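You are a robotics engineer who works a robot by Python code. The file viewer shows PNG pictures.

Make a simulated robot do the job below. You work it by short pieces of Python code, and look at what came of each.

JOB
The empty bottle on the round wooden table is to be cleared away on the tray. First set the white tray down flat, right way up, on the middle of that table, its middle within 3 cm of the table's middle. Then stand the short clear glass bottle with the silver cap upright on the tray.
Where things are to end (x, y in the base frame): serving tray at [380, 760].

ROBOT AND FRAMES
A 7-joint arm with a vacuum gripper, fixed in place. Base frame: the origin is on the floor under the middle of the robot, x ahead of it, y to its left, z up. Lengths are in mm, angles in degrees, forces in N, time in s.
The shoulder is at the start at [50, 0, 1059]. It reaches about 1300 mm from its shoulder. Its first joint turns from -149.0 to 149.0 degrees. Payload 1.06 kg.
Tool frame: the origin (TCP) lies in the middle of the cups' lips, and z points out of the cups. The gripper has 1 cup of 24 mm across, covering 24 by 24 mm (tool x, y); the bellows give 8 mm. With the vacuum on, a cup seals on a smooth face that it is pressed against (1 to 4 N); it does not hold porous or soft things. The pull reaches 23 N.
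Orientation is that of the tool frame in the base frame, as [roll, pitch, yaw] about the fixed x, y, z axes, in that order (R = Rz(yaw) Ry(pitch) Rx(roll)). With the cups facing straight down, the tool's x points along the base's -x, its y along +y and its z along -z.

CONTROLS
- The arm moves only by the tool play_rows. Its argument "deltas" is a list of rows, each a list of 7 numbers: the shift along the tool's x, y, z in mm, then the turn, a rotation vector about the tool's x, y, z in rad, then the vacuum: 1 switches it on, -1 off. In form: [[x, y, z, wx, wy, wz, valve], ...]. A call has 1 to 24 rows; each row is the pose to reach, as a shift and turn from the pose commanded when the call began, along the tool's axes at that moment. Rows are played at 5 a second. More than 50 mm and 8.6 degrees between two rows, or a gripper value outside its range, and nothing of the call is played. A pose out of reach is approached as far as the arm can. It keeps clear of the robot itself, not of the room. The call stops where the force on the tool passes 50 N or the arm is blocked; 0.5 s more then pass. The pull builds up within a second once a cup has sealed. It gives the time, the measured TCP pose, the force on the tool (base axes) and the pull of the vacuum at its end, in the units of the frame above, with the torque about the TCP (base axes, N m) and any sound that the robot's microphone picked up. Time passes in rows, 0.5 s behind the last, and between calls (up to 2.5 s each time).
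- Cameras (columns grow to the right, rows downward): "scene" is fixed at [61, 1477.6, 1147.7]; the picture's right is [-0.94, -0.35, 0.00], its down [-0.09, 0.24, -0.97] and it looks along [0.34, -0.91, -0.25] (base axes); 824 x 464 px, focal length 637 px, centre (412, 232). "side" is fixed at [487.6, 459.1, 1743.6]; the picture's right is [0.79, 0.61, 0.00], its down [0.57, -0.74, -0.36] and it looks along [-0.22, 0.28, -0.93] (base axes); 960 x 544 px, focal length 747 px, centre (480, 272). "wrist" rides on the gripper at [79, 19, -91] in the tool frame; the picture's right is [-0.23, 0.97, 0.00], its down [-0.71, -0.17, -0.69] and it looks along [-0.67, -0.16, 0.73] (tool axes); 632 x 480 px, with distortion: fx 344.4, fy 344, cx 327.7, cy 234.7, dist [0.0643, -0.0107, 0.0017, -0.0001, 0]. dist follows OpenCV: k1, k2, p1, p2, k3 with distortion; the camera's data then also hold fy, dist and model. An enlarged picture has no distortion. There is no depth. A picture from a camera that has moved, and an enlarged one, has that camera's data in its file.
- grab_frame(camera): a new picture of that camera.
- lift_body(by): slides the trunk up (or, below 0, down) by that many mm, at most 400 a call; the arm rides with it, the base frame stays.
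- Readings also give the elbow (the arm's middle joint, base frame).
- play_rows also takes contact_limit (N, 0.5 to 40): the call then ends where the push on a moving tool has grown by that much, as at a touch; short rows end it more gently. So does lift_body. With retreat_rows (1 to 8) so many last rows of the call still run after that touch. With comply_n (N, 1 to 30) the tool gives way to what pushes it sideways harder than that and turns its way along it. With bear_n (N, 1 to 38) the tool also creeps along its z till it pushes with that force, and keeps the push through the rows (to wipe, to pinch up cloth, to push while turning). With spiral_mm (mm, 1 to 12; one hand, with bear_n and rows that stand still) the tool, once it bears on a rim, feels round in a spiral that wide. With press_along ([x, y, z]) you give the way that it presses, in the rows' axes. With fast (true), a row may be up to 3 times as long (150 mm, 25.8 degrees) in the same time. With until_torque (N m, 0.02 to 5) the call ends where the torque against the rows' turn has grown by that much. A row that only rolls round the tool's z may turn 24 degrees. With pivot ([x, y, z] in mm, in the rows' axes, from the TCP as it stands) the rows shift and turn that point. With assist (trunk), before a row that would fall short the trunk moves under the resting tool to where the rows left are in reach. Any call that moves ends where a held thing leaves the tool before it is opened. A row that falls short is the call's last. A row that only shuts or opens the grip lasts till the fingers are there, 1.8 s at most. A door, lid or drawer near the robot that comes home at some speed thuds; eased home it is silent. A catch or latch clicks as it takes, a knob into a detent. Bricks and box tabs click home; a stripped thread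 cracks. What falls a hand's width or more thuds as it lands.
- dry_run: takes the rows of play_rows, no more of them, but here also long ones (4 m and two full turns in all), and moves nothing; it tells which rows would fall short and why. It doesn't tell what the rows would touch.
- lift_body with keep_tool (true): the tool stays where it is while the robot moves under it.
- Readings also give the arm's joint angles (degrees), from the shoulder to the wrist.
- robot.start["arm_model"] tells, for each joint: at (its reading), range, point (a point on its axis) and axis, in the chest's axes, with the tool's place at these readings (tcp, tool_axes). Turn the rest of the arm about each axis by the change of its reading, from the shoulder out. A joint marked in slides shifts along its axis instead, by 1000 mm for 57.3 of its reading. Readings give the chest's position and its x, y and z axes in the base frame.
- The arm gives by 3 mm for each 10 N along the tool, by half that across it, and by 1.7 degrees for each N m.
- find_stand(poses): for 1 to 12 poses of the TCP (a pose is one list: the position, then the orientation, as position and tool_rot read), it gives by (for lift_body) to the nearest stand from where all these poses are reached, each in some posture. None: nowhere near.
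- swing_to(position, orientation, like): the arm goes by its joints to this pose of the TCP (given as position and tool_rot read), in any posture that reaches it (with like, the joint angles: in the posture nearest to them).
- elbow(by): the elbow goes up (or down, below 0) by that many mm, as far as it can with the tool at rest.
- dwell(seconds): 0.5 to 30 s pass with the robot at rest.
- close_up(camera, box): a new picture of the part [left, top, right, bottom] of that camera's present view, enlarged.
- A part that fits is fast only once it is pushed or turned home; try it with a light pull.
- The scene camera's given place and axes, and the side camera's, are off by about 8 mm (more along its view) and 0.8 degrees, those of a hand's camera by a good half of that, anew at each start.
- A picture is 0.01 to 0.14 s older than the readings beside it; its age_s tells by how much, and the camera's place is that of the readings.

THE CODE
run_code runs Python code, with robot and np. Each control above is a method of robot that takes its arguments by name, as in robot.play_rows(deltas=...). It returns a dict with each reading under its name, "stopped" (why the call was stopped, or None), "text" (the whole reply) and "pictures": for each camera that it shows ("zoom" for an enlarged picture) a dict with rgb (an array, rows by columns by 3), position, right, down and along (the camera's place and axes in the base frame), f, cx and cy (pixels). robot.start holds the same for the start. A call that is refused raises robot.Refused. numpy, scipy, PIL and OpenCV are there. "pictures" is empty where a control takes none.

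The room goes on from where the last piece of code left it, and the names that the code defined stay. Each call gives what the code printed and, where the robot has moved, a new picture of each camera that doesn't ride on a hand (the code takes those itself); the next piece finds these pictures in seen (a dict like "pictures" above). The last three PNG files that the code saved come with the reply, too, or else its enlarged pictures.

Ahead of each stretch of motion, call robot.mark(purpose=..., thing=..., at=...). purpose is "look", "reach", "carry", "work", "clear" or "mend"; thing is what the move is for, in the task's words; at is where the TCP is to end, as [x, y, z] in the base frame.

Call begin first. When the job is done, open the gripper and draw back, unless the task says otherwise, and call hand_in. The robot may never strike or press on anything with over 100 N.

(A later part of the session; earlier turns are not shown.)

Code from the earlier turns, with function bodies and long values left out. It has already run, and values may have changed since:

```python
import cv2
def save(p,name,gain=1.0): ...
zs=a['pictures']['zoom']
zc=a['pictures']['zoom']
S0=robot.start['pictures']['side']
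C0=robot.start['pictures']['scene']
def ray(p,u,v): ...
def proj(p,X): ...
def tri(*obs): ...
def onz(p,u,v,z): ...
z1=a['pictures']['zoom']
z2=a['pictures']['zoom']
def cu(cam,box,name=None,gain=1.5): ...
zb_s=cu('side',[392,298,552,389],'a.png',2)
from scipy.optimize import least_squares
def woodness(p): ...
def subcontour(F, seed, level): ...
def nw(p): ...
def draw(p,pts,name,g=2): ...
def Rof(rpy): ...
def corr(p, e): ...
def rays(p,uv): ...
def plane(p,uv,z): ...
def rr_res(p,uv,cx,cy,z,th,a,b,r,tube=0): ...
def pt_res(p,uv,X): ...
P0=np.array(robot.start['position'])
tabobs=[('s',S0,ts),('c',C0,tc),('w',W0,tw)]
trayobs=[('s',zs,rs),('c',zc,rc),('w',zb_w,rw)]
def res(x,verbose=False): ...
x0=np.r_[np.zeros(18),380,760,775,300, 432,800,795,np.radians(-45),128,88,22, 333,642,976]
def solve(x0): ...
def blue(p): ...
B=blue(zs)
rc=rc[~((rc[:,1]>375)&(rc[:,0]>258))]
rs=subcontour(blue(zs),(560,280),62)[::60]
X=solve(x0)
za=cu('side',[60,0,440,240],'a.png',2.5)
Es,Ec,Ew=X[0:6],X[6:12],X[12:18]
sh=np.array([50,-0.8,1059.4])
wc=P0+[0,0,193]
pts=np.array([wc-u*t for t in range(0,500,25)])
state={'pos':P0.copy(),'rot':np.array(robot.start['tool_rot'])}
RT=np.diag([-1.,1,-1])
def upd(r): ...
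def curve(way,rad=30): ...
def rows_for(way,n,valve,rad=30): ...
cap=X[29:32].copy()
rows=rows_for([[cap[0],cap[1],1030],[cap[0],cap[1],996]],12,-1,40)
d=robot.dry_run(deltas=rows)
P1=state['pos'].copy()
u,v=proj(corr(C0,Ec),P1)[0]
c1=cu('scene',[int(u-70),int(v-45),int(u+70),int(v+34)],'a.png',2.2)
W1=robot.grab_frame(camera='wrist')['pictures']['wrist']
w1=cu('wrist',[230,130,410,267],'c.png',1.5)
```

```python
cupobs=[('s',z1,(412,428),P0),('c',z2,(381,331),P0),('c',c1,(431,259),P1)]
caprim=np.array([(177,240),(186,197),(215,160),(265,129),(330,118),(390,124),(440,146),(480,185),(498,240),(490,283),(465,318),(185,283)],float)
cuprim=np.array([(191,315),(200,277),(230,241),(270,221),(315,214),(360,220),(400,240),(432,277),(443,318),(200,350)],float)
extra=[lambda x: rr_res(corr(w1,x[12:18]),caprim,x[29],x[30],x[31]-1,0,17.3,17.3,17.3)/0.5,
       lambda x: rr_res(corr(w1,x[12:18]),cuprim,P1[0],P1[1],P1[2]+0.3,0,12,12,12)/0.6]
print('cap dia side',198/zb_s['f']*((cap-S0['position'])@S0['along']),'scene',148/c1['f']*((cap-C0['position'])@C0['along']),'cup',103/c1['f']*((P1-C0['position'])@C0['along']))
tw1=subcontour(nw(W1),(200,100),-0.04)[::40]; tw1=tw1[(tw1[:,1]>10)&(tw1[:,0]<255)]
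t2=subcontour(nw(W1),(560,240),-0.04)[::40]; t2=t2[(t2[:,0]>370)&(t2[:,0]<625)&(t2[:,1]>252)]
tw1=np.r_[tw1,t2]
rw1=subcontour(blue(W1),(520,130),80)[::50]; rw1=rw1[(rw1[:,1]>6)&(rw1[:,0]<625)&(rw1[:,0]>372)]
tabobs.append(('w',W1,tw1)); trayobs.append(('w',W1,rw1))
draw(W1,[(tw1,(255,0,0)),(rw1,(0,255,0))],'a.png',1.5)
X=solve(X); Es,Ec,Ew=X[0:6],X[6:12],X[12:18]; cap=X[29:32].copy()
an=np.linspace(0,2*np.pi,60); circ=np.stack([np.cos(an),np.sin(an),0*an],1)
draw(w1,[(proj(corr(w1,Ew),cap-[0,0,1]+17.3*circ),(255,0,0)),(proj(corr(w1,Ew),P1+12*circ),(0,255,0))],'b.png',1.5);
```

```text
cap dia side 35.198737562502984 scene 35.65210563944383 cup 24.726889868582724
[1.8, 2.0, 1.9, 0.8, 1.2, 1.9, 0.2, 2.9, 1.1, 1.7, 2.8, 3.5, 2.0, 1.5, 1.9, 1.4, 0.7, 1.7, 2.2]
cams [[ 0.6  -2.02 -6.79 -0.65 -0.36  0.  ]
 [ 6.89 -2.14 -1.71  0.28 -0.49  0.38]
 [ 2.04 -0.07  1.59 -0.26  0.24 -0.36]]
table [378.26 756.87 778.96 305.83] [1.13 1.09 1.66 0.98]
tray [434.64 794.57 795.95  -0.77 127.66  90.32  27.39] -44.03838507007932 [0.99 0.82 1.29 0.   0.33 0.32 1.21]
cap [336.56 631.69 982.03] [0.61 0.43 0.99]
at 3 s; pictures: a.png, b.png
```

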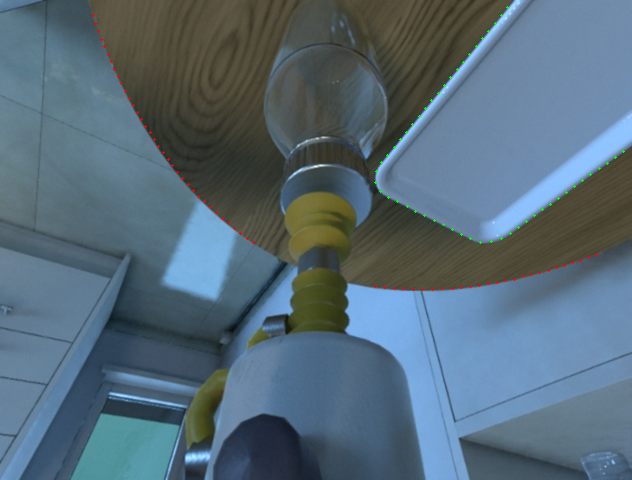

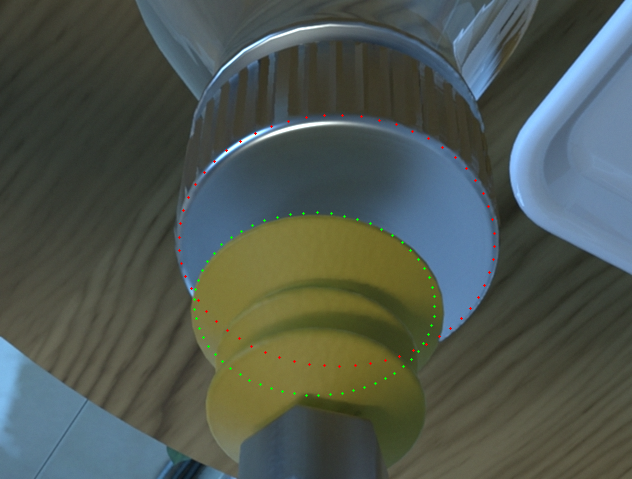

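```python
def rel(ds,valves):
    if np.isscalar(valves): valves=[valves]*len(ds)
    return [[*map(float,RT.T@np.array(d,float)),0,0,0,v] for d,v in zip(ds,valves)]
robot.mark(purpose='reach',thing='short clear glass bottle with the silver cap',at=[336.8,631.4,979])
ds=[[1.9,.5,-3.5],[3.6,1,-7],[3.8,1.1,-10],[3.8,1.1,-12.5],[3.8,1.1,-14.5],[3.8,1.1,-16],[3.8,1.1,-17.5]]
r=upd(robot.play_rows(deltas=rel(ds,[-1,-1,1,1,1,1,1]),contact_limit=4)); print(r['text'])
c2=cu('scene',[370,140,510,219],'a.png',2.2)
```

```text
{'stopped': "stopped in row 6: the force on the tool changed by as much as was asked; the commanded pose now lies on the row's line, as far along as the tool got", 'time_s': 4.6, 'position': [337.9, 631.8, 982.9], 'tool_rot': [180.0, 0.0, -180.0], 'ft_force': [0.1, 1.3, 0.7], 'torque': [0.02, 0.0, -0.01], 'pull': 23.3, 'elbow': [297.0, 541.9, 1161.9], 'chest position': [0.1, -0.7, 1059.3]}
time_s: 4.6
position: [337.9, 631.8, 982.9]
tool_rot: [180.0, 0.0, -180.0]
ft_force: [0.1, 1.3, 0.7]
torque: [0.02, 0.0, -0.01]
pull: 23.3
joint angles: [-65.5, 99.5, 7.1, 5.7, 0.0, -99.5, 65.4]
elbow: [297.0, 541.9, 1161.9]
joints allow a turn about the tool's z of: [100.0, -230.0]
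trunk travel left (down, up): [-554.0, 156.0]
chest position: [0.1, -0.7, 1059.3]
chest axes: [[1.0, 0.0, 0.0], [0.0, 1.0, -0.0001], [0.0, 0.0001, 1.0]]
stopped in row 6: the force on the tool changed by as much as was asked; the commanded pose now lies on the row's line, as far along as the tool got
at 5 s; pictures: scene, side, a.png
```

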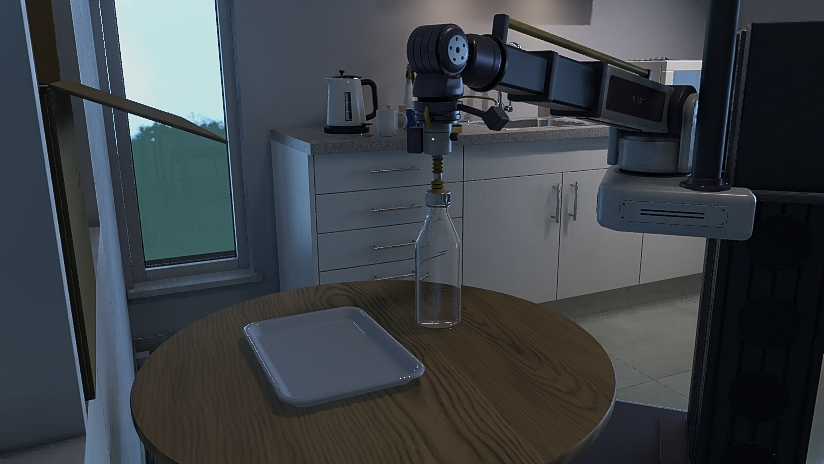

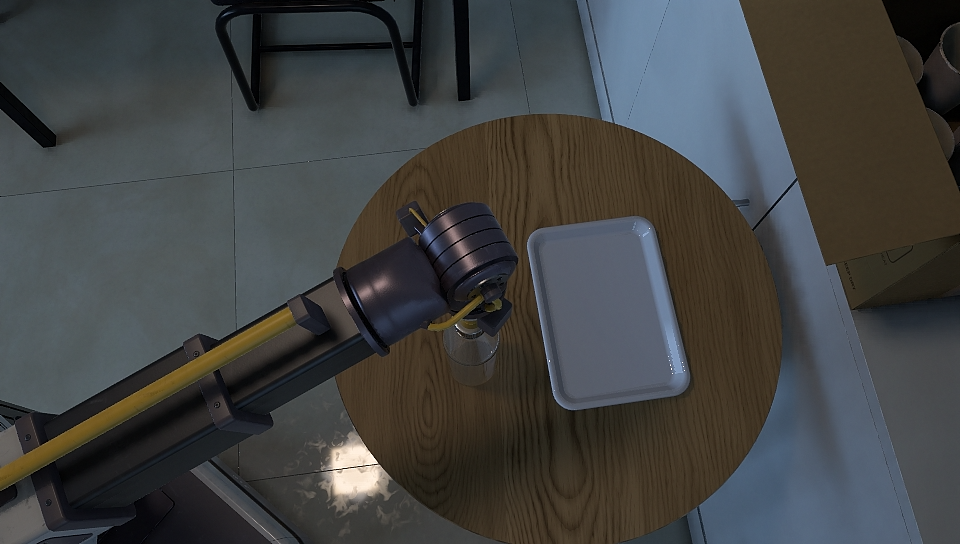

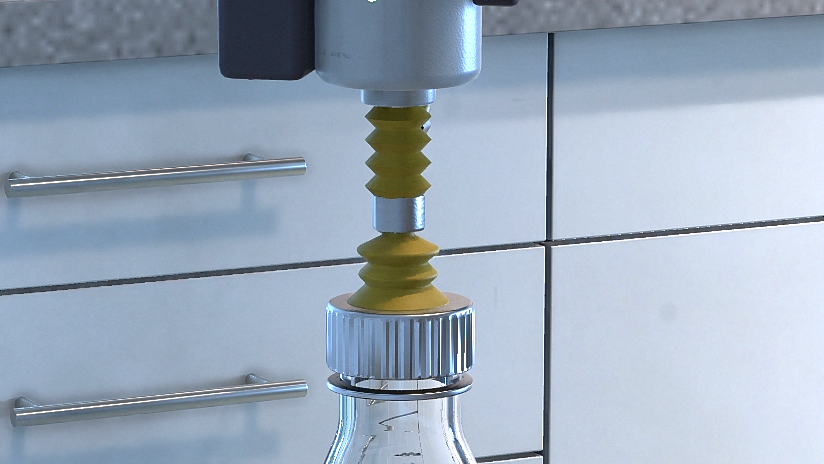

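```python
G=state['pos'].copy(); park=np.array([232,668,G[2]])
robot.mark(purpose='carry',thing='short clear glass bottle with the silver cap',at=[float(v) for v in park])
rows=rows_for([G+[0,0,32],park+[0,0,32],park+[0,0,8]],11,1,25)
r=upd(robot.play_rows(deltas=rows))
c3=cu('scene',[370,170,650,360],'a.png',2.2)
if r['stopped'] is None and r['pull']>15:
    r=upd(robot.play_rows(deltas=rel([[0,0,-d] for d in (3,5.5,7.5,9,10.5,12,13.5)],1),contact_limit=3))
c4=cu('scene',[370,170,650,360],'b.png',2.2)
```

```text
{'stopped': None, 'time_s': 7.2, 'position': [233.3, 668.2, 989.5], 'tool_rot': [180.0, 0.0, -180.0], 'ft_force': [0.8, 0.9, -3.2], 'torque': [-0.01, -0.01, 0.0], 'pull': 22.9, 'elbow': [208.8, 573.3, 1166.6], 'chest position': [0.1, -0.5, 1059.3]}
{'stopped': "stopped in row 5: the force on the tool changed by as much as was asked; the commanded pose now lies on the row's line, as far along as the tool got", 'time_s': 8.7, 'position': [233.2, 668.2, 981.8], 'tool_rot': [180.0, 0.0, -180.0], 'ft_force': [0.3, -0.1, -3.2], 'torque': [0.0, -0.03, 0.01], 'pull': 22.6, 'elbow': [209.0, 570.7, 1159.5], 'chest position': [0.1, -0.6, 1059.3]}
at 9 s; pictures: scene, side, a.png, b.png
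```

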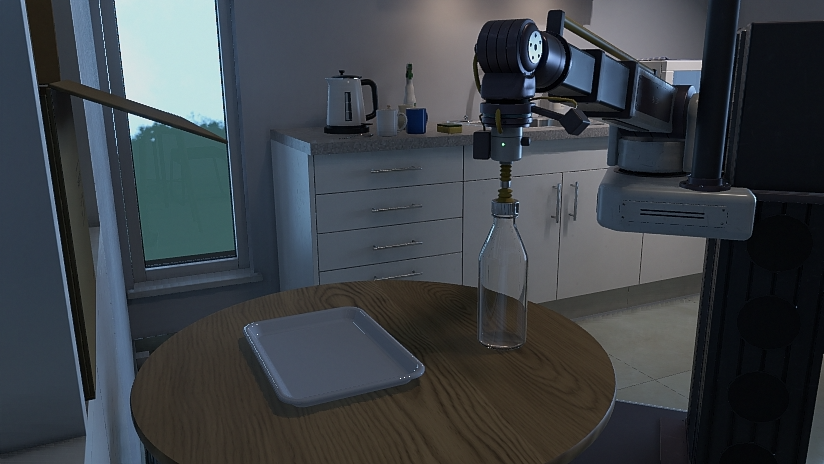

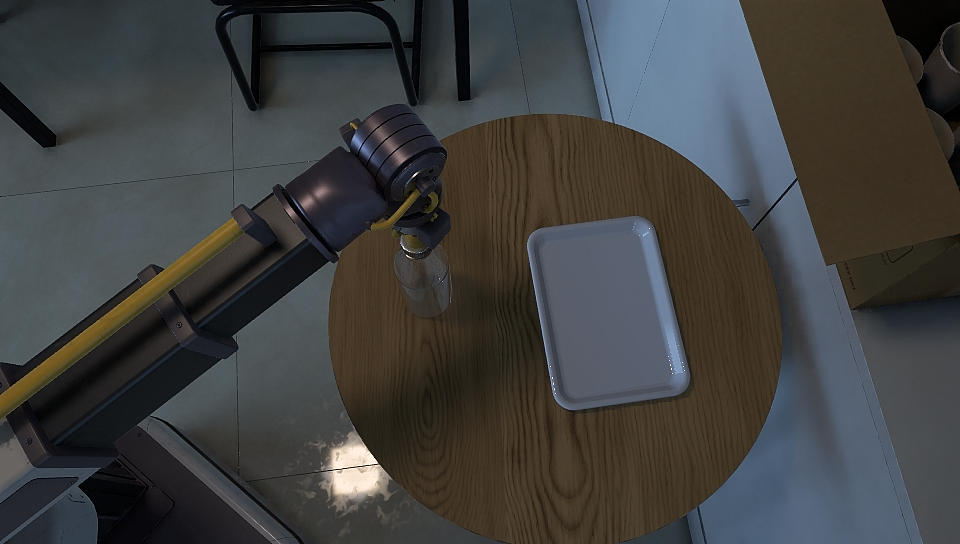

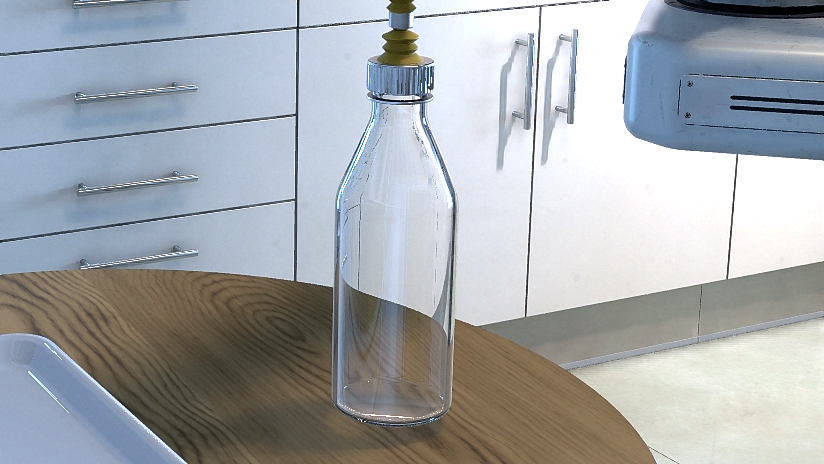

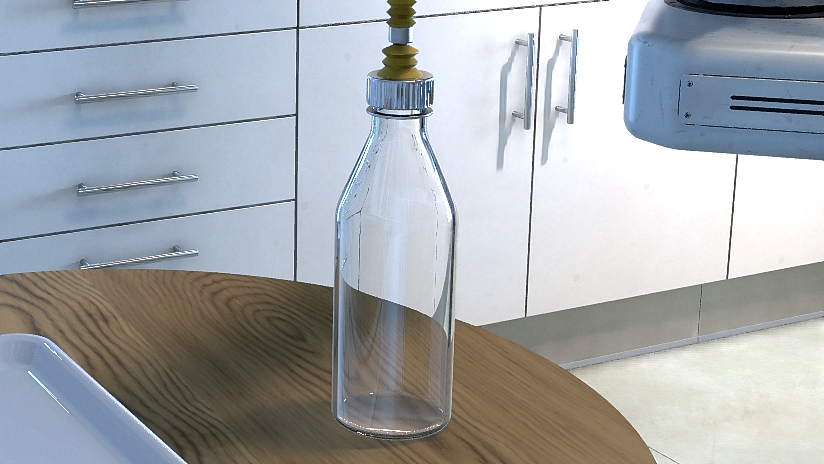

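```python
def bez(P,T,h0,h1,n,valve):
    t=np.linspace(0,1,200)[:,None]; P=np.array(P,float);T=np.array(T,float)
    c=(1-t)**3*P+3*t*(1-t)**2*(P+[0,0,h0])+3*t*t*(1-t)*(T+[0,0,h1])+t**3*T
    s=np.r_[0,np.cumsum(np.linalg.norm(np.diff(c,axis=0),axis=1))]
    q=s[-1]*(1-np.cos(np.pi*np.arange(1,n+1)/n))/2
    Q=np.stack([np.interp(q,s,c[:,i]) for i in range(3)],1)
    return Q,rel(Q-P,valve)
r=upd(robot.play_rows(deltas=rel([[0,0,-1.5]],1)))
B1=state['pos'].copy()
assert r['ft_force'][2]>-2.0
robot.mark(purpose='clear',thing='short clear glass bottle with the silver cap',at=[float(v) for v in B1])
r=upd(robot.play_rows(deltas=rel([[0,0,0]],-1)))
assert r['pull']<2
T=np.array([X[22],X[23],795.])
Q,rows=bez(state['pos'],T,90,230,14,-1); print(Q.round(0), np.linalg.norm(np.diff(Q,axis=0),axis=1).max())
print(robot.dry_run(deltas=rows)['text'])
robot.mark(purpose='reach',thing='white tray',at=[float(T[0]),float(T[1]),782])
r=upd(robot.play_rows(deltas=rows))
P2=state['pos'].copy()
c5=cu('scene',[220,240,460,420],'a.png',2.2)
W2=robot.grab_frame(camera='wrist')['pictures']['wrist']; save(W2,'b.png',1.5)
print(proj(corr(c5,Ec),P2))
```

```text
{'stopped': None, 'time_s': 9.0, 'position': [233.2, 668.2, 981.8], 'tool_rot': [180.0, 0.0, -180.0], 'ft_force': [0.3, 0.0, -1.0], 'torque': [0.0, -0.01, -0.01], 'pull': 23.1, 'elbow': [209.0, 570.7, 1159.5], 'chest position': [0.1, -0.7, 1059.3]}
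{'stopped': None, 'time_s': 9.8, 'position': [233.2, 668.0, 980.4], 'tool_rot': [180.0, 0.0, -180.0], 'ft_force': [-0.2, -0.6, 0.2], 'torque': [-0.02, 0.03, 0.01], 'pull': 0.1, 'elbow': [206.0, 573.8, 1156.2], 'chest position': [0.1, -0.6, 1059.3]}
[[ 233.  668.  985.]
 [ 237.  670. 1000.]
 [ 251.  679. 1016.]
 [ 277.  696. 1024.]
 [ 309.  716. 1019.]
 [ 342.  737. 1002.]
 [ 373.  756.  976.]
 [ 398.  772.  943.]
 [ 416.  783.  906.]
 [ 427.  790.  870.]
 [ 432.  793.  839.]
 [ 434.  794.  815.]
 [ 435.  795.  800.]
 [ 435.  795.  795.]] 44.683979035439556
every row is in reach
{'stopped': None, 'time_s': 13.1, 'position': [433.2, 795.5, 796.4], 'tool_rot': [180.0, 0.0, -180.0], 'ft_force': [0.5, 1.0, 0.2], 'torque': [0.0, -0.01, 0.01], 'pull': 0.0, 'elbow': [388.8, 707.5, 995.3], 'chest position': [0.1, -0.6, 1059.3]}
[[381.18 277.93]]
at 13 s; pictures: scene, side, a.png, b.png
```

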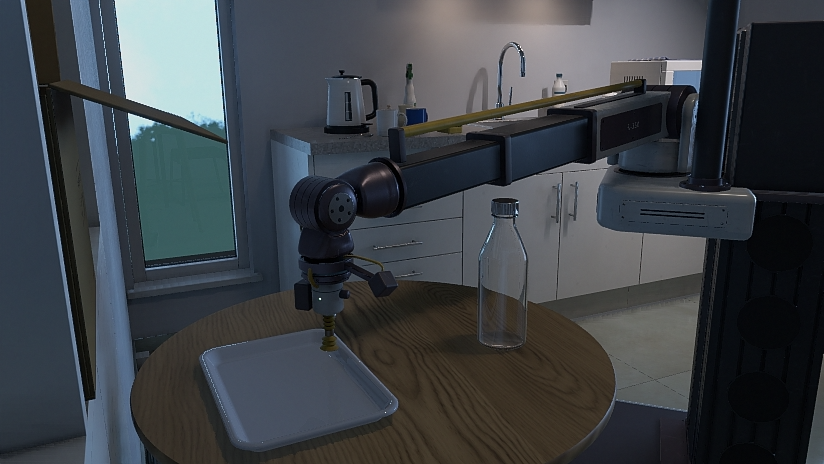

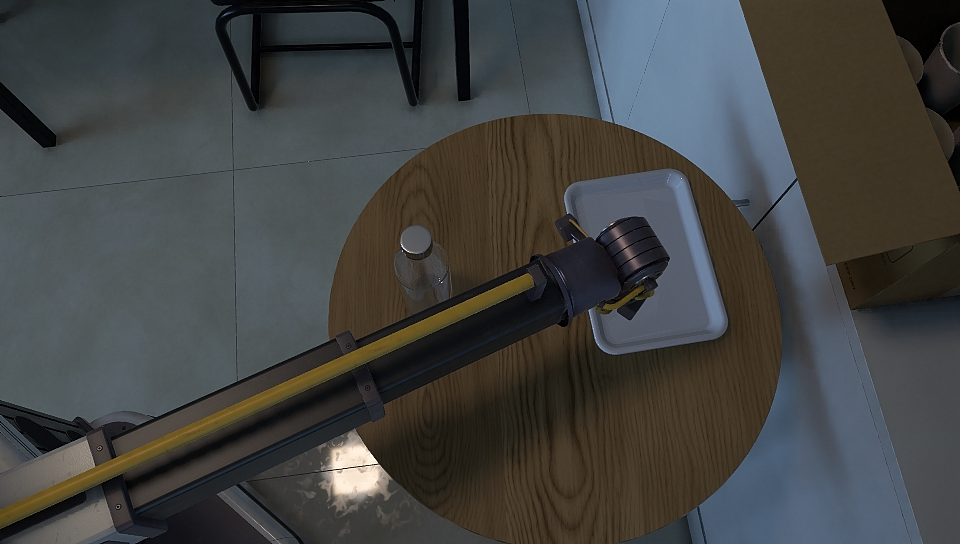

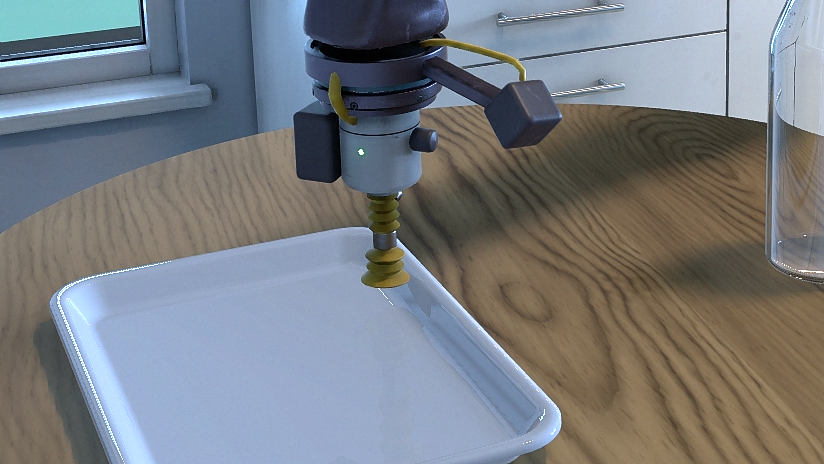

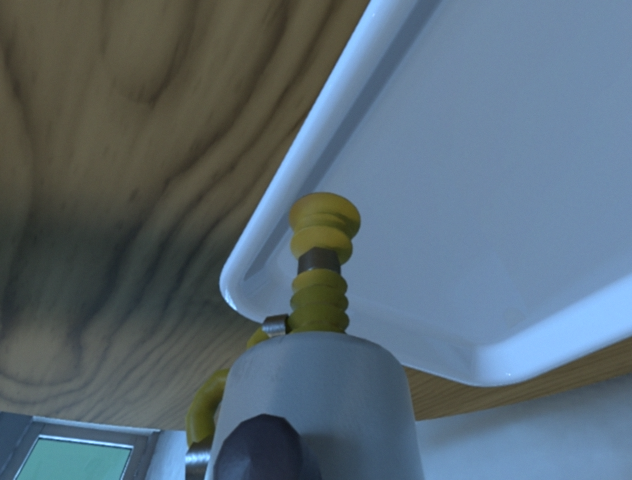

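```python
print(r['text'])
def traymask(p,seed,lev,step):
    return subcontour(np.minimum(blue(p)-lev,(-nw(p)-0.02)*300),seed,0)[::step]
def fit_tray(obs,init):
    def f(y): return np.concatenate([rr_res(p,uv,y[0],y[1],X[24],y[2],*X[26:29],tube=2) for p,uv in obs])
    y=np.array(init,float)
    for sc in (5,2,0.7): y=least_squares(f,y,loss='cauchy',f_scale=sc,x_scale=[1,1,0.01]).x
    e=f(y); print('tray',y[:2],np.degrees(y[2]),'inliers',(abs(e)<1.5).sum(),'/',len(e)); return y
def outline(y):
    a,b,rr=X[26:29]; pts=[]
    for k,(sx,sy) in enumerate([(1,1),(-1,1),(-1,-1),(1,-1)]):
        for t in np.linspace(0,np.pi/2,7)+k*np.pi/2: pts.append([sx*(a-rr)+rr*np.cos(t),sy*(b-rr)+rr*np.sin(t)])
    pts=np.array(pts+[[0,0]]); c,s=np.cos(y[2]),np.sin(y[2])
    return np.c_[pts@np.array([[c,s],[-s,c]])+y[:2],np.full(len(pts),X[24])]
s6=cu('side',[520,150,780,380]); c6=cu('scene',[170,300,430,464]); W3=robot.grab_frame(camera='wrist')['pictures']['wrist']
o=[(corr(s6,Es),traymask(s6,(580,300),62,50)),(corr(c6,Ec),traymask(c6,(400,280),48,40)),(corr(W3,Ew),traymask(W3,(480,150),70,50))]
Y=fit_tray(o,[440,875,X[25]])
for (p,uv),n in zip(o,'abc'): draw(p,[(proj(p,outline(Y)),(255,0,0))],n+'.png',1.7)
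print(np.abs(W3['rgb'].astype(float)-W2['rgb']).mean())
```

```text
time_s: 13.1
position: [433.2, 795.5, 796.4]
tool_rot: [180.0, 0.0, -180.0]
ft_force: [0.5, 1.0, 0.2]
torque: [0.0, -0.01, 0.01]
pull: 0.0
joint angles: [-64.3, 85.5, 12.2, 11.0, 0.0, -85.5, 64.2]
elbow: [388.8, 707.5, 995.3]
joints allow a turn about the tool's z of: [100.0, -230.0]
trunk travel left (down, up): [-554.0, 156.0]
chest position: [0.1, -0.6, 1059.3]
chest axes: [[1.0, 0.0, 0.0], [0.0, 1.0, -0.0002], [0.0, 0.0002, 1.0]]
tray [433.77 886.26] -42.90038564184739 inliers 267 / 511
3.4240770042194093
at 13 s; pictures: a.png, b.png, c.png
```

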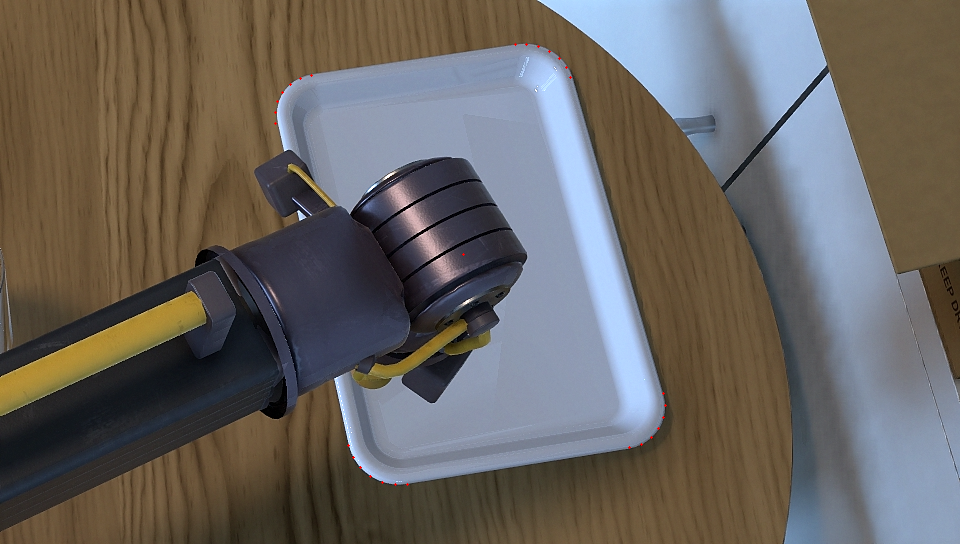

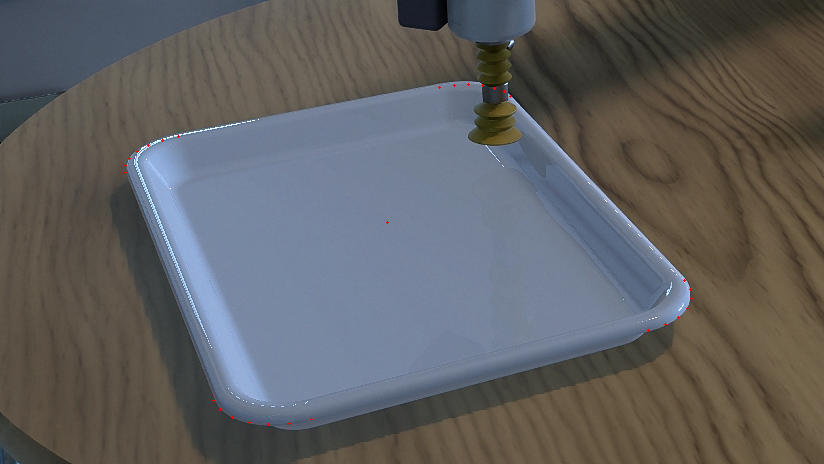

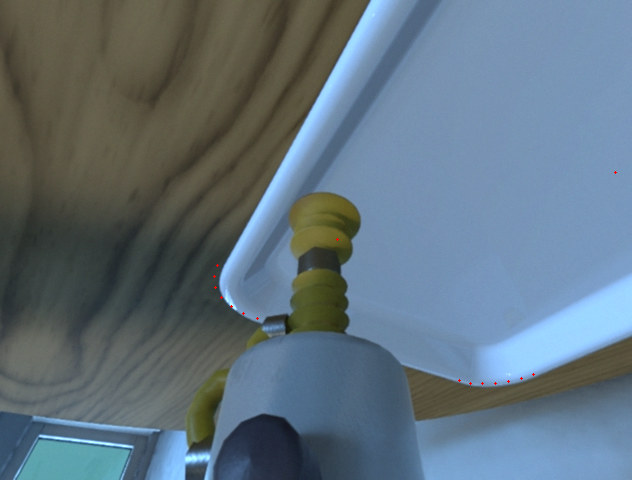

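```python
T=np.array([Y[0],Y[1]+0.5,791.])
robot.mark(purpose='reach',thing='white tray',at=[float(T[0]),float(T[1]),782])
Q,rows=bez(state['pos'],T,6,22,6,-1); print(Q.round(0))
r=upd(robot.play_rows(deltas=rows))
def find_tray(init,name=True):
    ob=[]
    for cam,P_,E,lev,st,pad in (('side',S0,Es,62,50,25),('scene',C0,Ec,48,40,20)):
        uv=proj(corr(P_,E),outline(init)); H,Wd=P_['rgb'].shape[:2]
        box=[int(max(0,uv[:,0].min()-pad)),int(max(0,uv[:,1].min()-pad)),int(min(Wd,uv[:,0].max()+pad)),int(min(H,uv[:,1].max()+pad))]
        p=corr(cu(cam,box),E)
        c,s=np.cos(init[2]),np.sin(init[2]); sd=np.array([init[0]-90*c-50*s,init[1]-90*s+50*c,783])
        u,v=proj(p,sd)[0]
        ob.append((p,traymask(p,(int(u),int(v)),lev,st)))
    y=fit_tray(ob,init)
    for (p,uv),n in zip(ob,'ab'): draw(p,[(proj(p,outline(y)),(255,0,0))],n+'.png',1.7)
    return y
Y2=find_tray(Y)
off=Y2[:2]-state['pos'][:2]; print(off)
if np.linalg.norm(off)<4:
    r=upd(robot.play_rows(deltas=rel([[0,0,-d] for d in (3.5,6.5,9,11,13,15,17)],1),contact_limit=4))
    cu('scene',[170,280,430,464],'c.png',2)
```

```text
[[433. 801. 799.]
 [433. 819. 803.]
 [433. 843. 804.]
 [434. 868. 803.]
 [434. 884. 797.]
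 [434. 887. 791.]]
{'stopped': None, 'time_s': 14.8, 'position': [435.3, 887.3, 790.2], 'tool_rot': [-179.9, 0.0, -180.0], 'ft_force': [0.0, -0.4, 1.0], 'torque': [-0.04, 0.0, 0.0], 'pull': 0.1, 'elbow': [393.5, 795.1, 988.4], 'chest position': [0.1, -0.6, 1059.3]}
tray [430.55 888.03] -42.68451044070831 inliers 140 / 556
[-4.75  0.73]
at 15 s; pictures: scene, side, a.png, b.png
```

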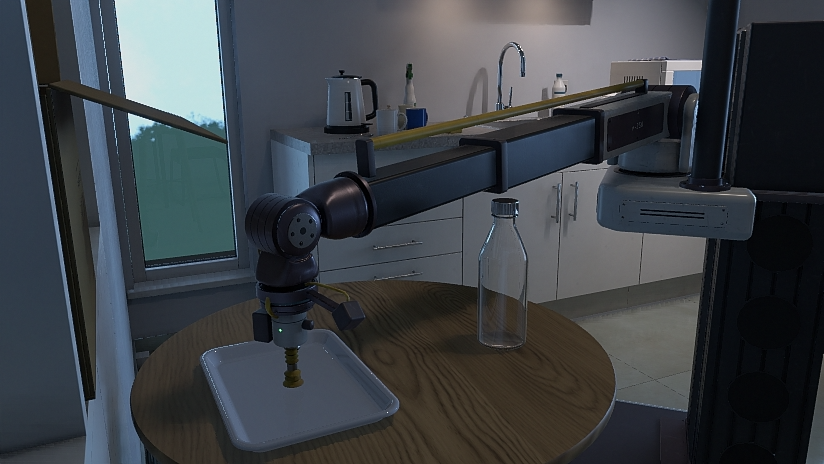

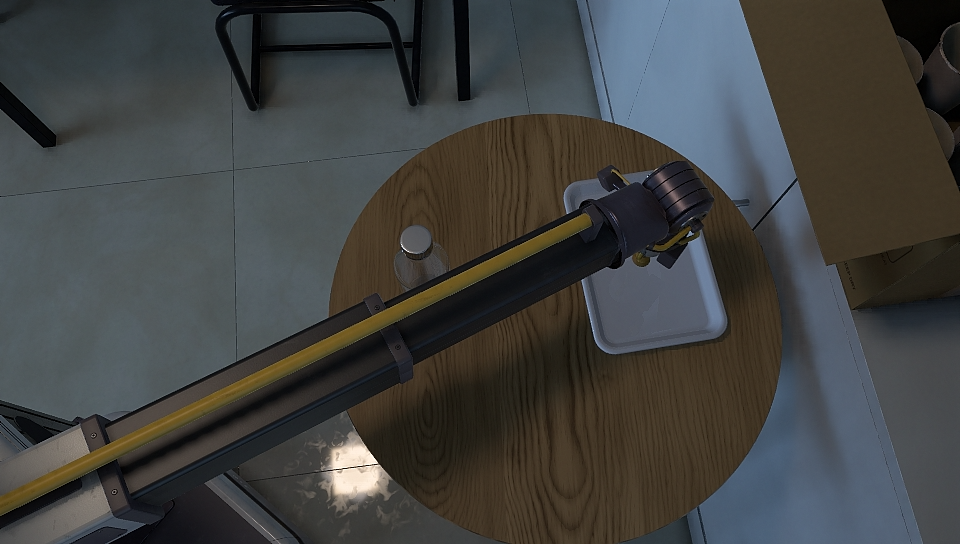

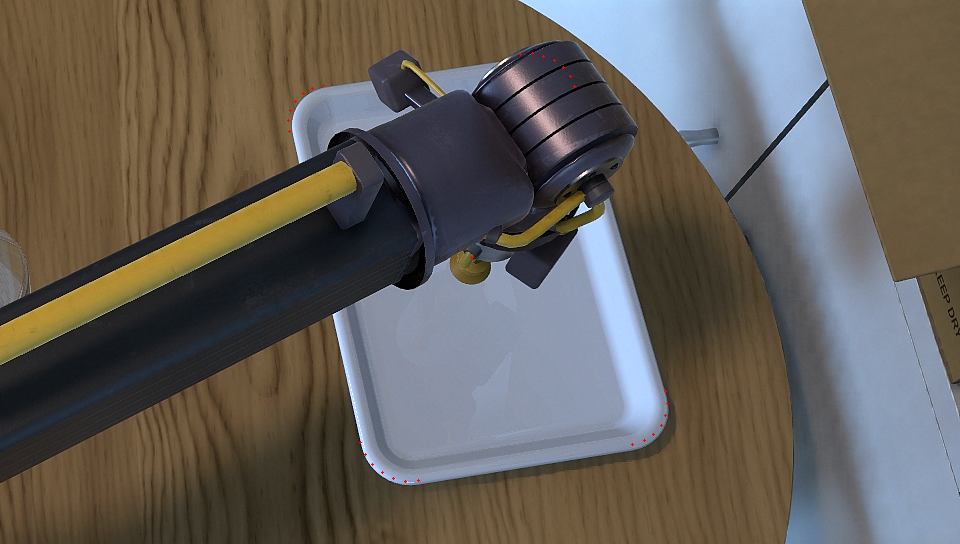

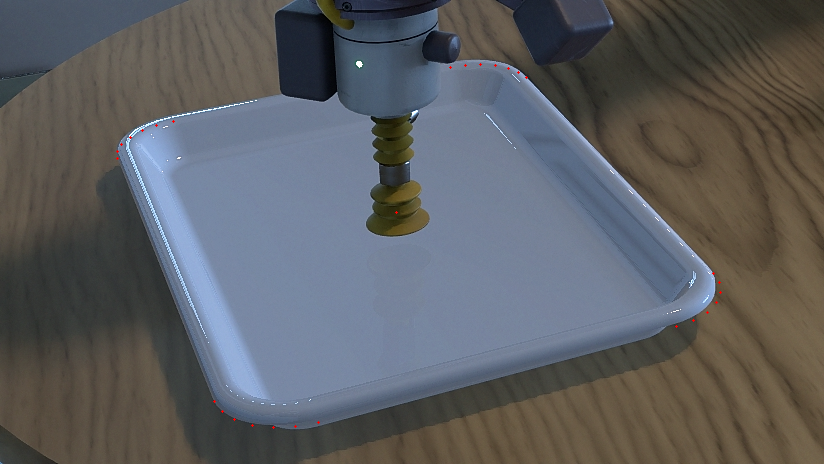

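```python
r=upd(robot.play_rows(deltas=rel([[0,0,-d] for d in (3.5,6.5,9,11,13,15,17)],1),contact_limit=4))
G2=state['pos'].copy()
cu('scene',[170,280,430,464],'c.png',2);
```

```text
{'stopped': "stopped in row 5: the force on the tool changed by as much as was asked; the commanded pose now lies on the row's line, as far along as the tool got", 'time_s': 16.4, 'position': [435.0, 884.8, 782.0], 'tool_rot': [-179.9, 0.0, -180.0], 'ft_force': [0.7, 0.3, 0.1], 'torque': [-0.05, -0.01, -0.02], 'pull': 22.9, 'elbow': [397.8, 796.4, 987.5], 'chest position': [0.1, -0.7, 1059.2]}
at 16 s; pictures: scene, side, c.png
```

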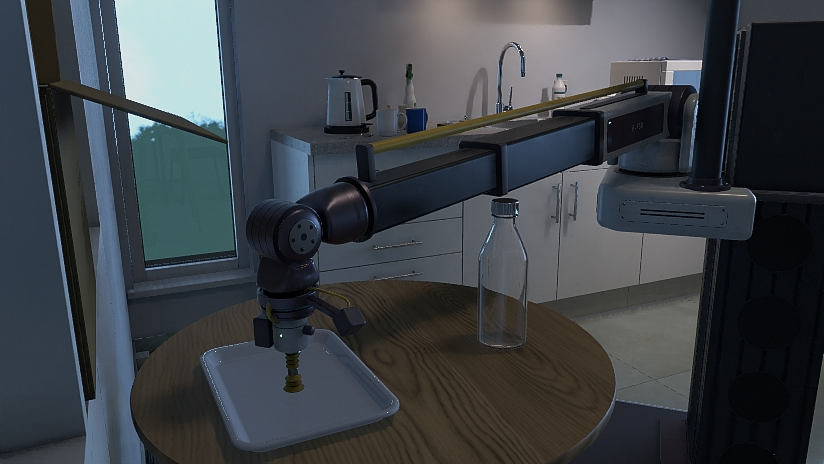

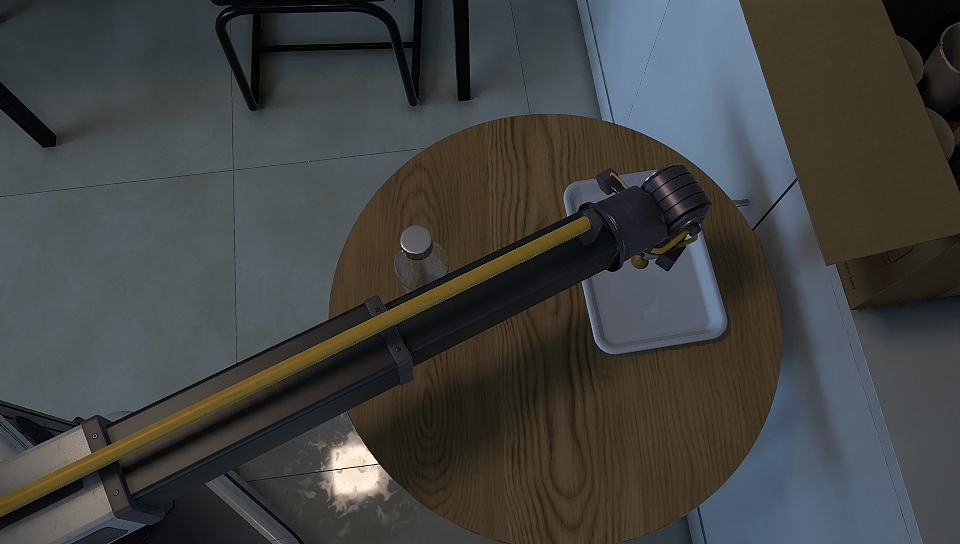

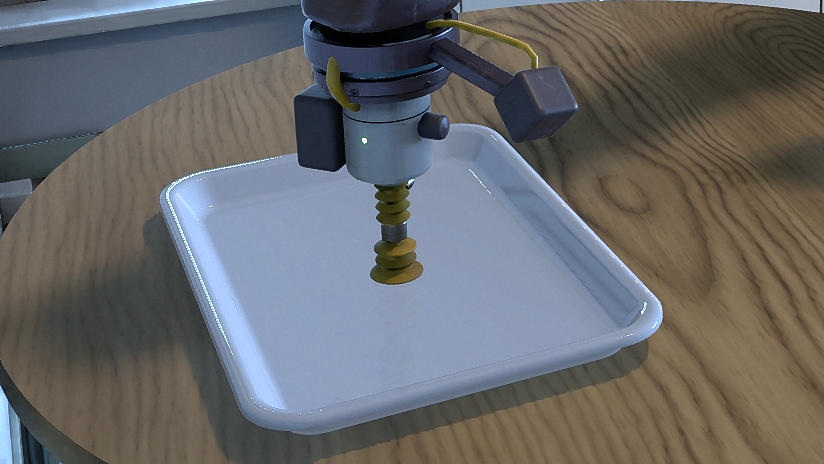

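```python
T=np.array([380,758,G2[2]])
robot.mark(purpose='carry',thing='white tray',at=[float(v) for v in T])
rows=rows_for([G2+[0,0,32],T+[0,0,32],T+[0,0,8]],12,1,25)
r=upd(robot.play_rows(deltas=rows))
cu('scene',[230,150,570,400],'a.png',2.2)
if r['stopped'] is None and r['pull']>15:
    r=upd(robot.play_rows(deltas=rel([[0,0,-d] for d in (3,5.5,7.5,9,10.5,12,13.5)],1),contact_limit=4))
cu('scene',[230,150,570,400],'b.png',2.2);
```

```text
{'stopped': None, 'time_s': 19.1, 'position': [378.5, 758.9, 789.1], 'tool_rot': [-179.9, 0.0, -180.0], 'ft_force': [-0.3, -0.6, -0.8], 'torque': [0.0, -0.01, 0.01], 'pull': 22.9, 'elbow': [341.2, 669.5, 989.9], 'chest position': [0.1, -0.6, 1059.3]}
{'stopped': "stopped in row 5: the force on the tool changed by as much as was asked; the commanded pose now lies on the row's line, as far along as the tool got", 'time_s': 20.7, 'position': [378.6, 758.0, 783.1], 'tool_rot': [-179.9, 0.0, -180.0], 'ft_force': [0.6, 0.7, -0.3], 'torque': [-0.02, 0.0, 0.04], 'pull': 23.0, 'elbow': [338.9, 666.8, 983.1], 'chest position': [0.1, -0.7, 1059.3]}
at 21 s; pictures: scene, side, a.png, b.png
```

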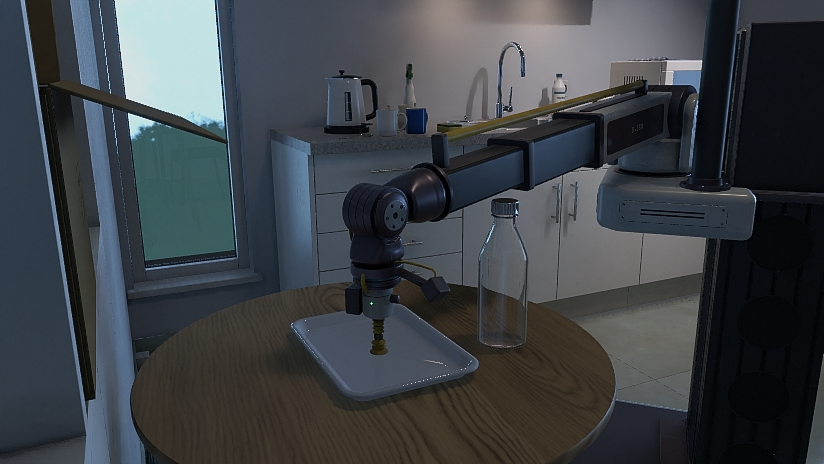

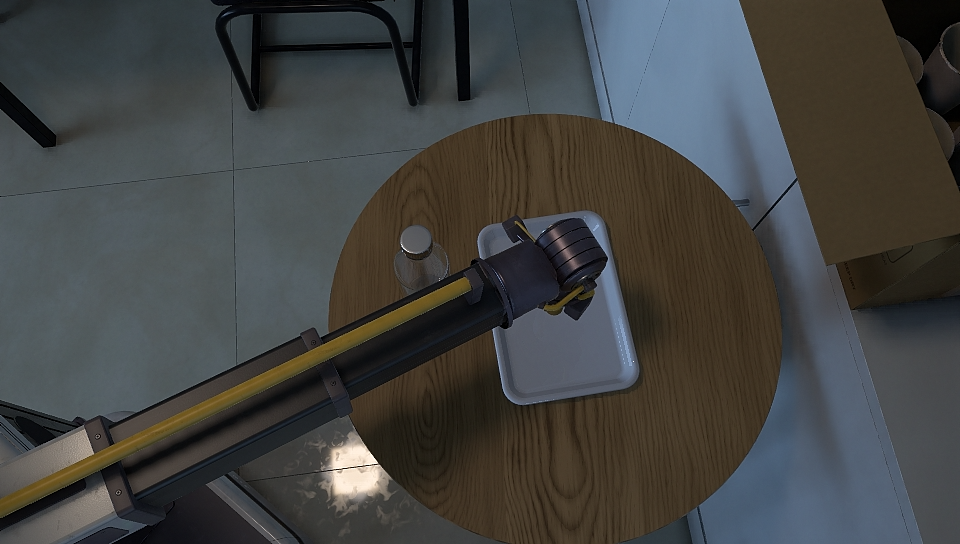

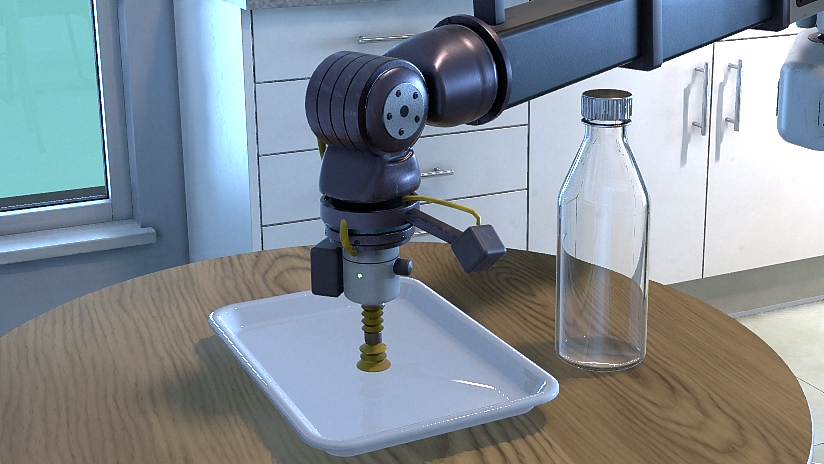

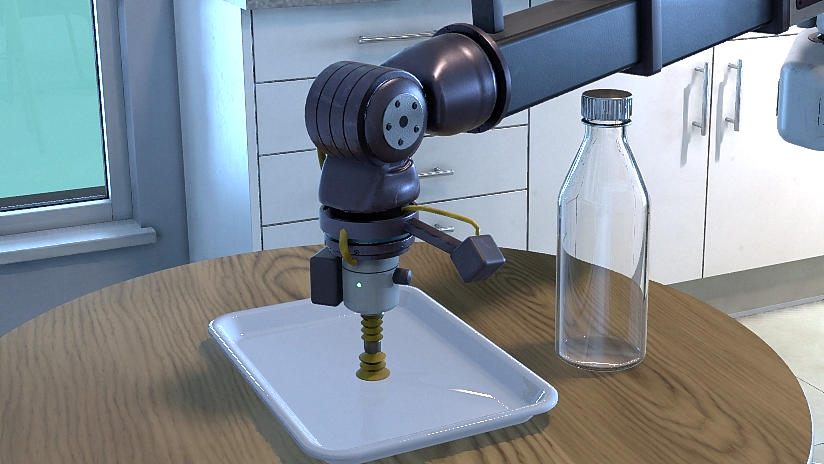

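```python
s7=corr(cu('side',[336,200,496,291],'a.png',2),Es); c7=corr(cu('scene',[435,170,575,249],'b.png',2.2),Ec)
guess=np.array([232.5,668,982.])
print(proj(s7,guess),proj(c7,guess))
Q,rows=bez(state['pos'],[232.5,668,994],270,70,60,-1)
def bdist(p):
    zz=np.linspace(779,982,100); rr=np.interp(zz,[779,912,955,982],[33,33,17.5,17.5])
    h=np.linalg.norm(p[:2]-guess[:2]); return np.hypot(np.maximum(h-rr,0),p[2]-zz).min()
print([round(bdist(q)-12) for q in Q[::3]]); print(min(bdist(q+[-79,19,91])-25 for q in Q))
```

```text
[[485.35 233.93]] [[409.8  176.13]]
[127, 127, 126, 126, 125, 123, 120, 115, 108, 103, 98, 84, 69, 56, 45, 35, 26, 15, 6, 1]
68.84372034606844
at 21 s; pictures: a.png, b.png
```

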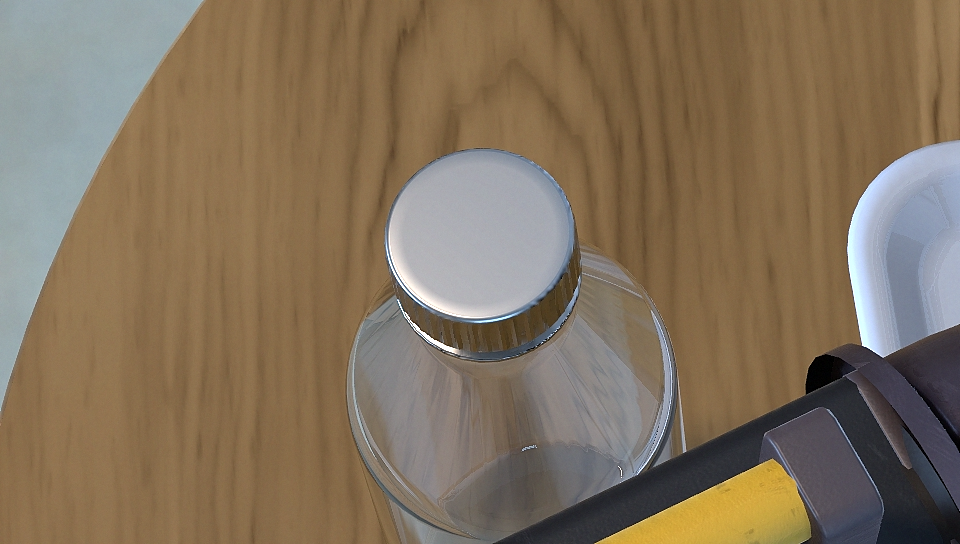

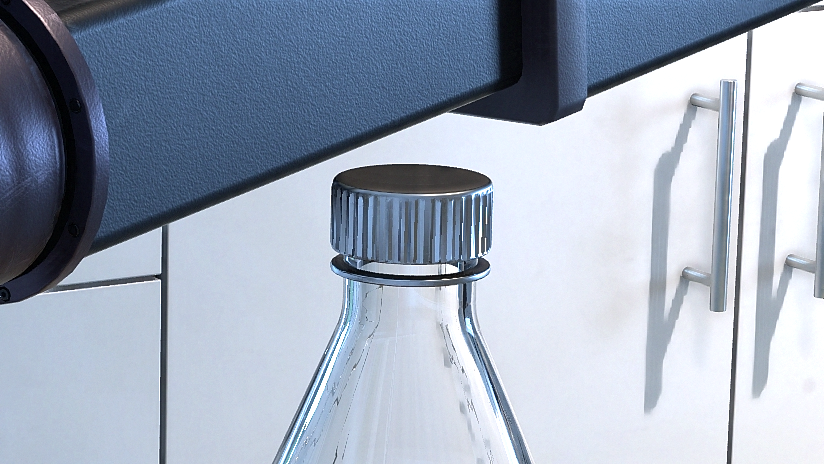

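```python
print(tri((s7,480,236),(c7,412,180)))
robot.mark(purpose='clear',thing='white tray',at=[float(v) for v in state['pos']])
r=upd(robot.play_rows(deltas=rel([[0,0,0]],-1)))
assert r['pull']<2
T=np.array([232.2,667.8,994])
Q,rows=bez(state['pos'],T,270,75,13,-1); print(np.linalg.norm(np.diff(Q,axis=0),axis=1).max())
robot.mark(purpose='reach',thing='short clear glass bottle with the silver cap',at=[232.2,667.8,982])
r=upd(robot.play_rows(deltas=rows))
c8=corr(cu('scene',[435,150,575,229],'a.png',2.2),Ec); w8=corr(cu('wrist',[230,130,410,267]),Ew)
draw(w8,[(proj(w8,np.array([232.2,667.8,981])+17.3*circ),(255,0,0))],'b.png',1.5);
```

```text
(array([231.9, 667.4, 981.1]), [np.float64(0.2), np.float64(0.2)])
{'stopped': None, 'time_s': 21.6, 'position': [378.6, 758.1, 783.0], 'tool_rot': [-179.9, 0.0, -180.0], 'ft_force': [0.0, -1.2, 0.4], 'torque': [0.01, 0.01, -0.01], 'pull': 0.1, 'elbow': [338.9, 666.8, 983.1], 'chest position': [0.1, -0.6, 1059.3]}
44.630594710363795
{'stopped': None, 'time_s': 24.6, 'position': [233.0, 669.0, 993.2], 'tool_rot': [-179.9, 0.1, -180.0], 'ft_force': [0.5, 0.6, -0.3], 'torque': [-0.01, 0.0, 0.04], 'pull': 0.1, 'elbow': [210.2, 573.3, 1170.9], 'chest position': [0.1, -0.5, 1059.3]}
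at 25 s; pictures: scene, side, a.png, b.png
```

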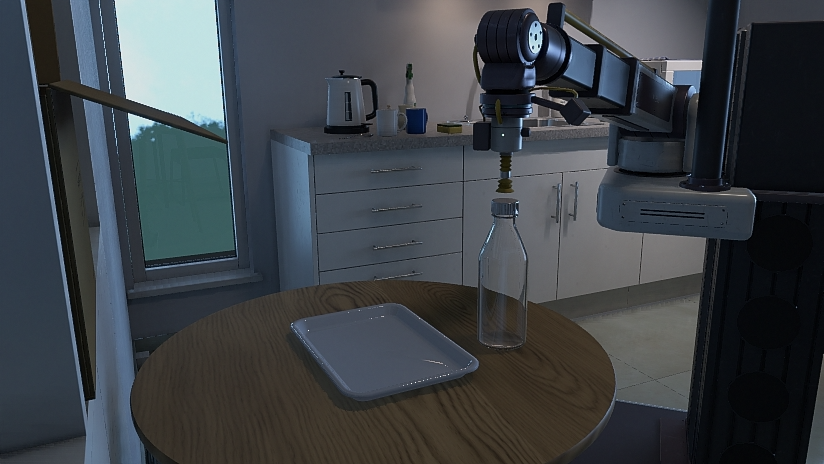

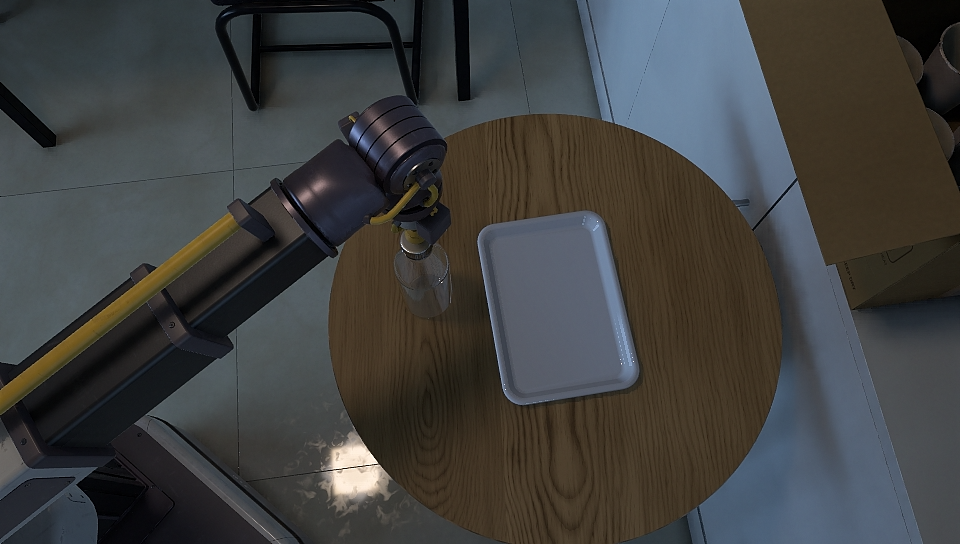

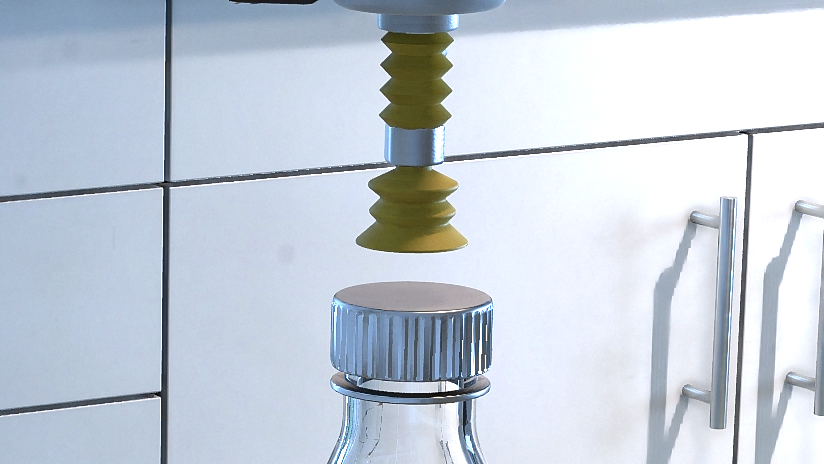

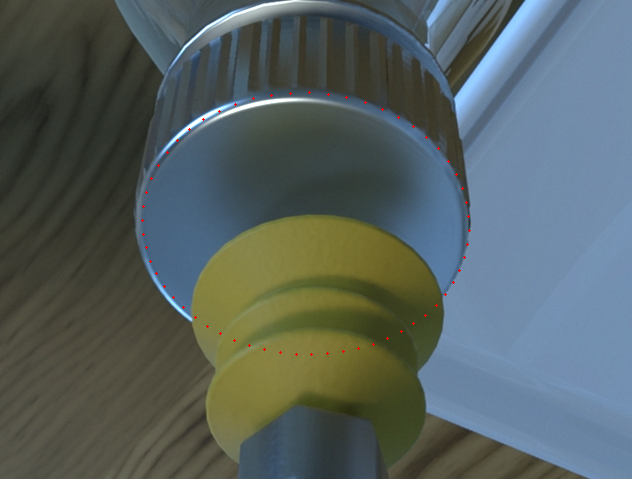

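```python
s9=corr(cu('side',[440,190,680,425]),Es)
Y3=fit_tray([(s9,subcontour(blue(s9),(480,270),62)[::60])],[378,759,Y[2]]); print('from table middle',Y3[:2]-X[18:20])
ds=[[-.3,-.6,-3.5],[-.5,-1,-7],[-.5,-1,-10],[-.5,-1,-12.5],[-.5,-1,-14.5],[-.5,-1,-16],[-.5,-1,-17.5]]
r=upd(robot.play_rows(deltas=rel(ds,[-1,1,1,1,1,1,1]),contact_limit=4))
G3=state['pos'].copy()
cu('scene',[435,150,575,229],'a.png',2.2);
```

```text
tray [377.2  760.06] -43.187492902198585 inliers 105 / 105
from table middle [-1.06  3.19]
{'stopped': "stopped in row 5: the force on the tool changed by as much as was asked; the commanded pose now lies on the row's line, as far along as the tool got", 'time_s': 26.0, 'position': [233.8, 668.6, 983.1], 'tool_rot': [180.0, 0.0, -180.0], 'ft_force': [0.5, 0.3, 0.2], 'torque': [0.05, 0.01, -0.02], 'pull': 22.7, 'elbow': [204.4, 570.8, 1159.7], 'chest position': [0.1, -0.6, 1059.2]}
at 26 s; pictures: scene, side, a.png
```

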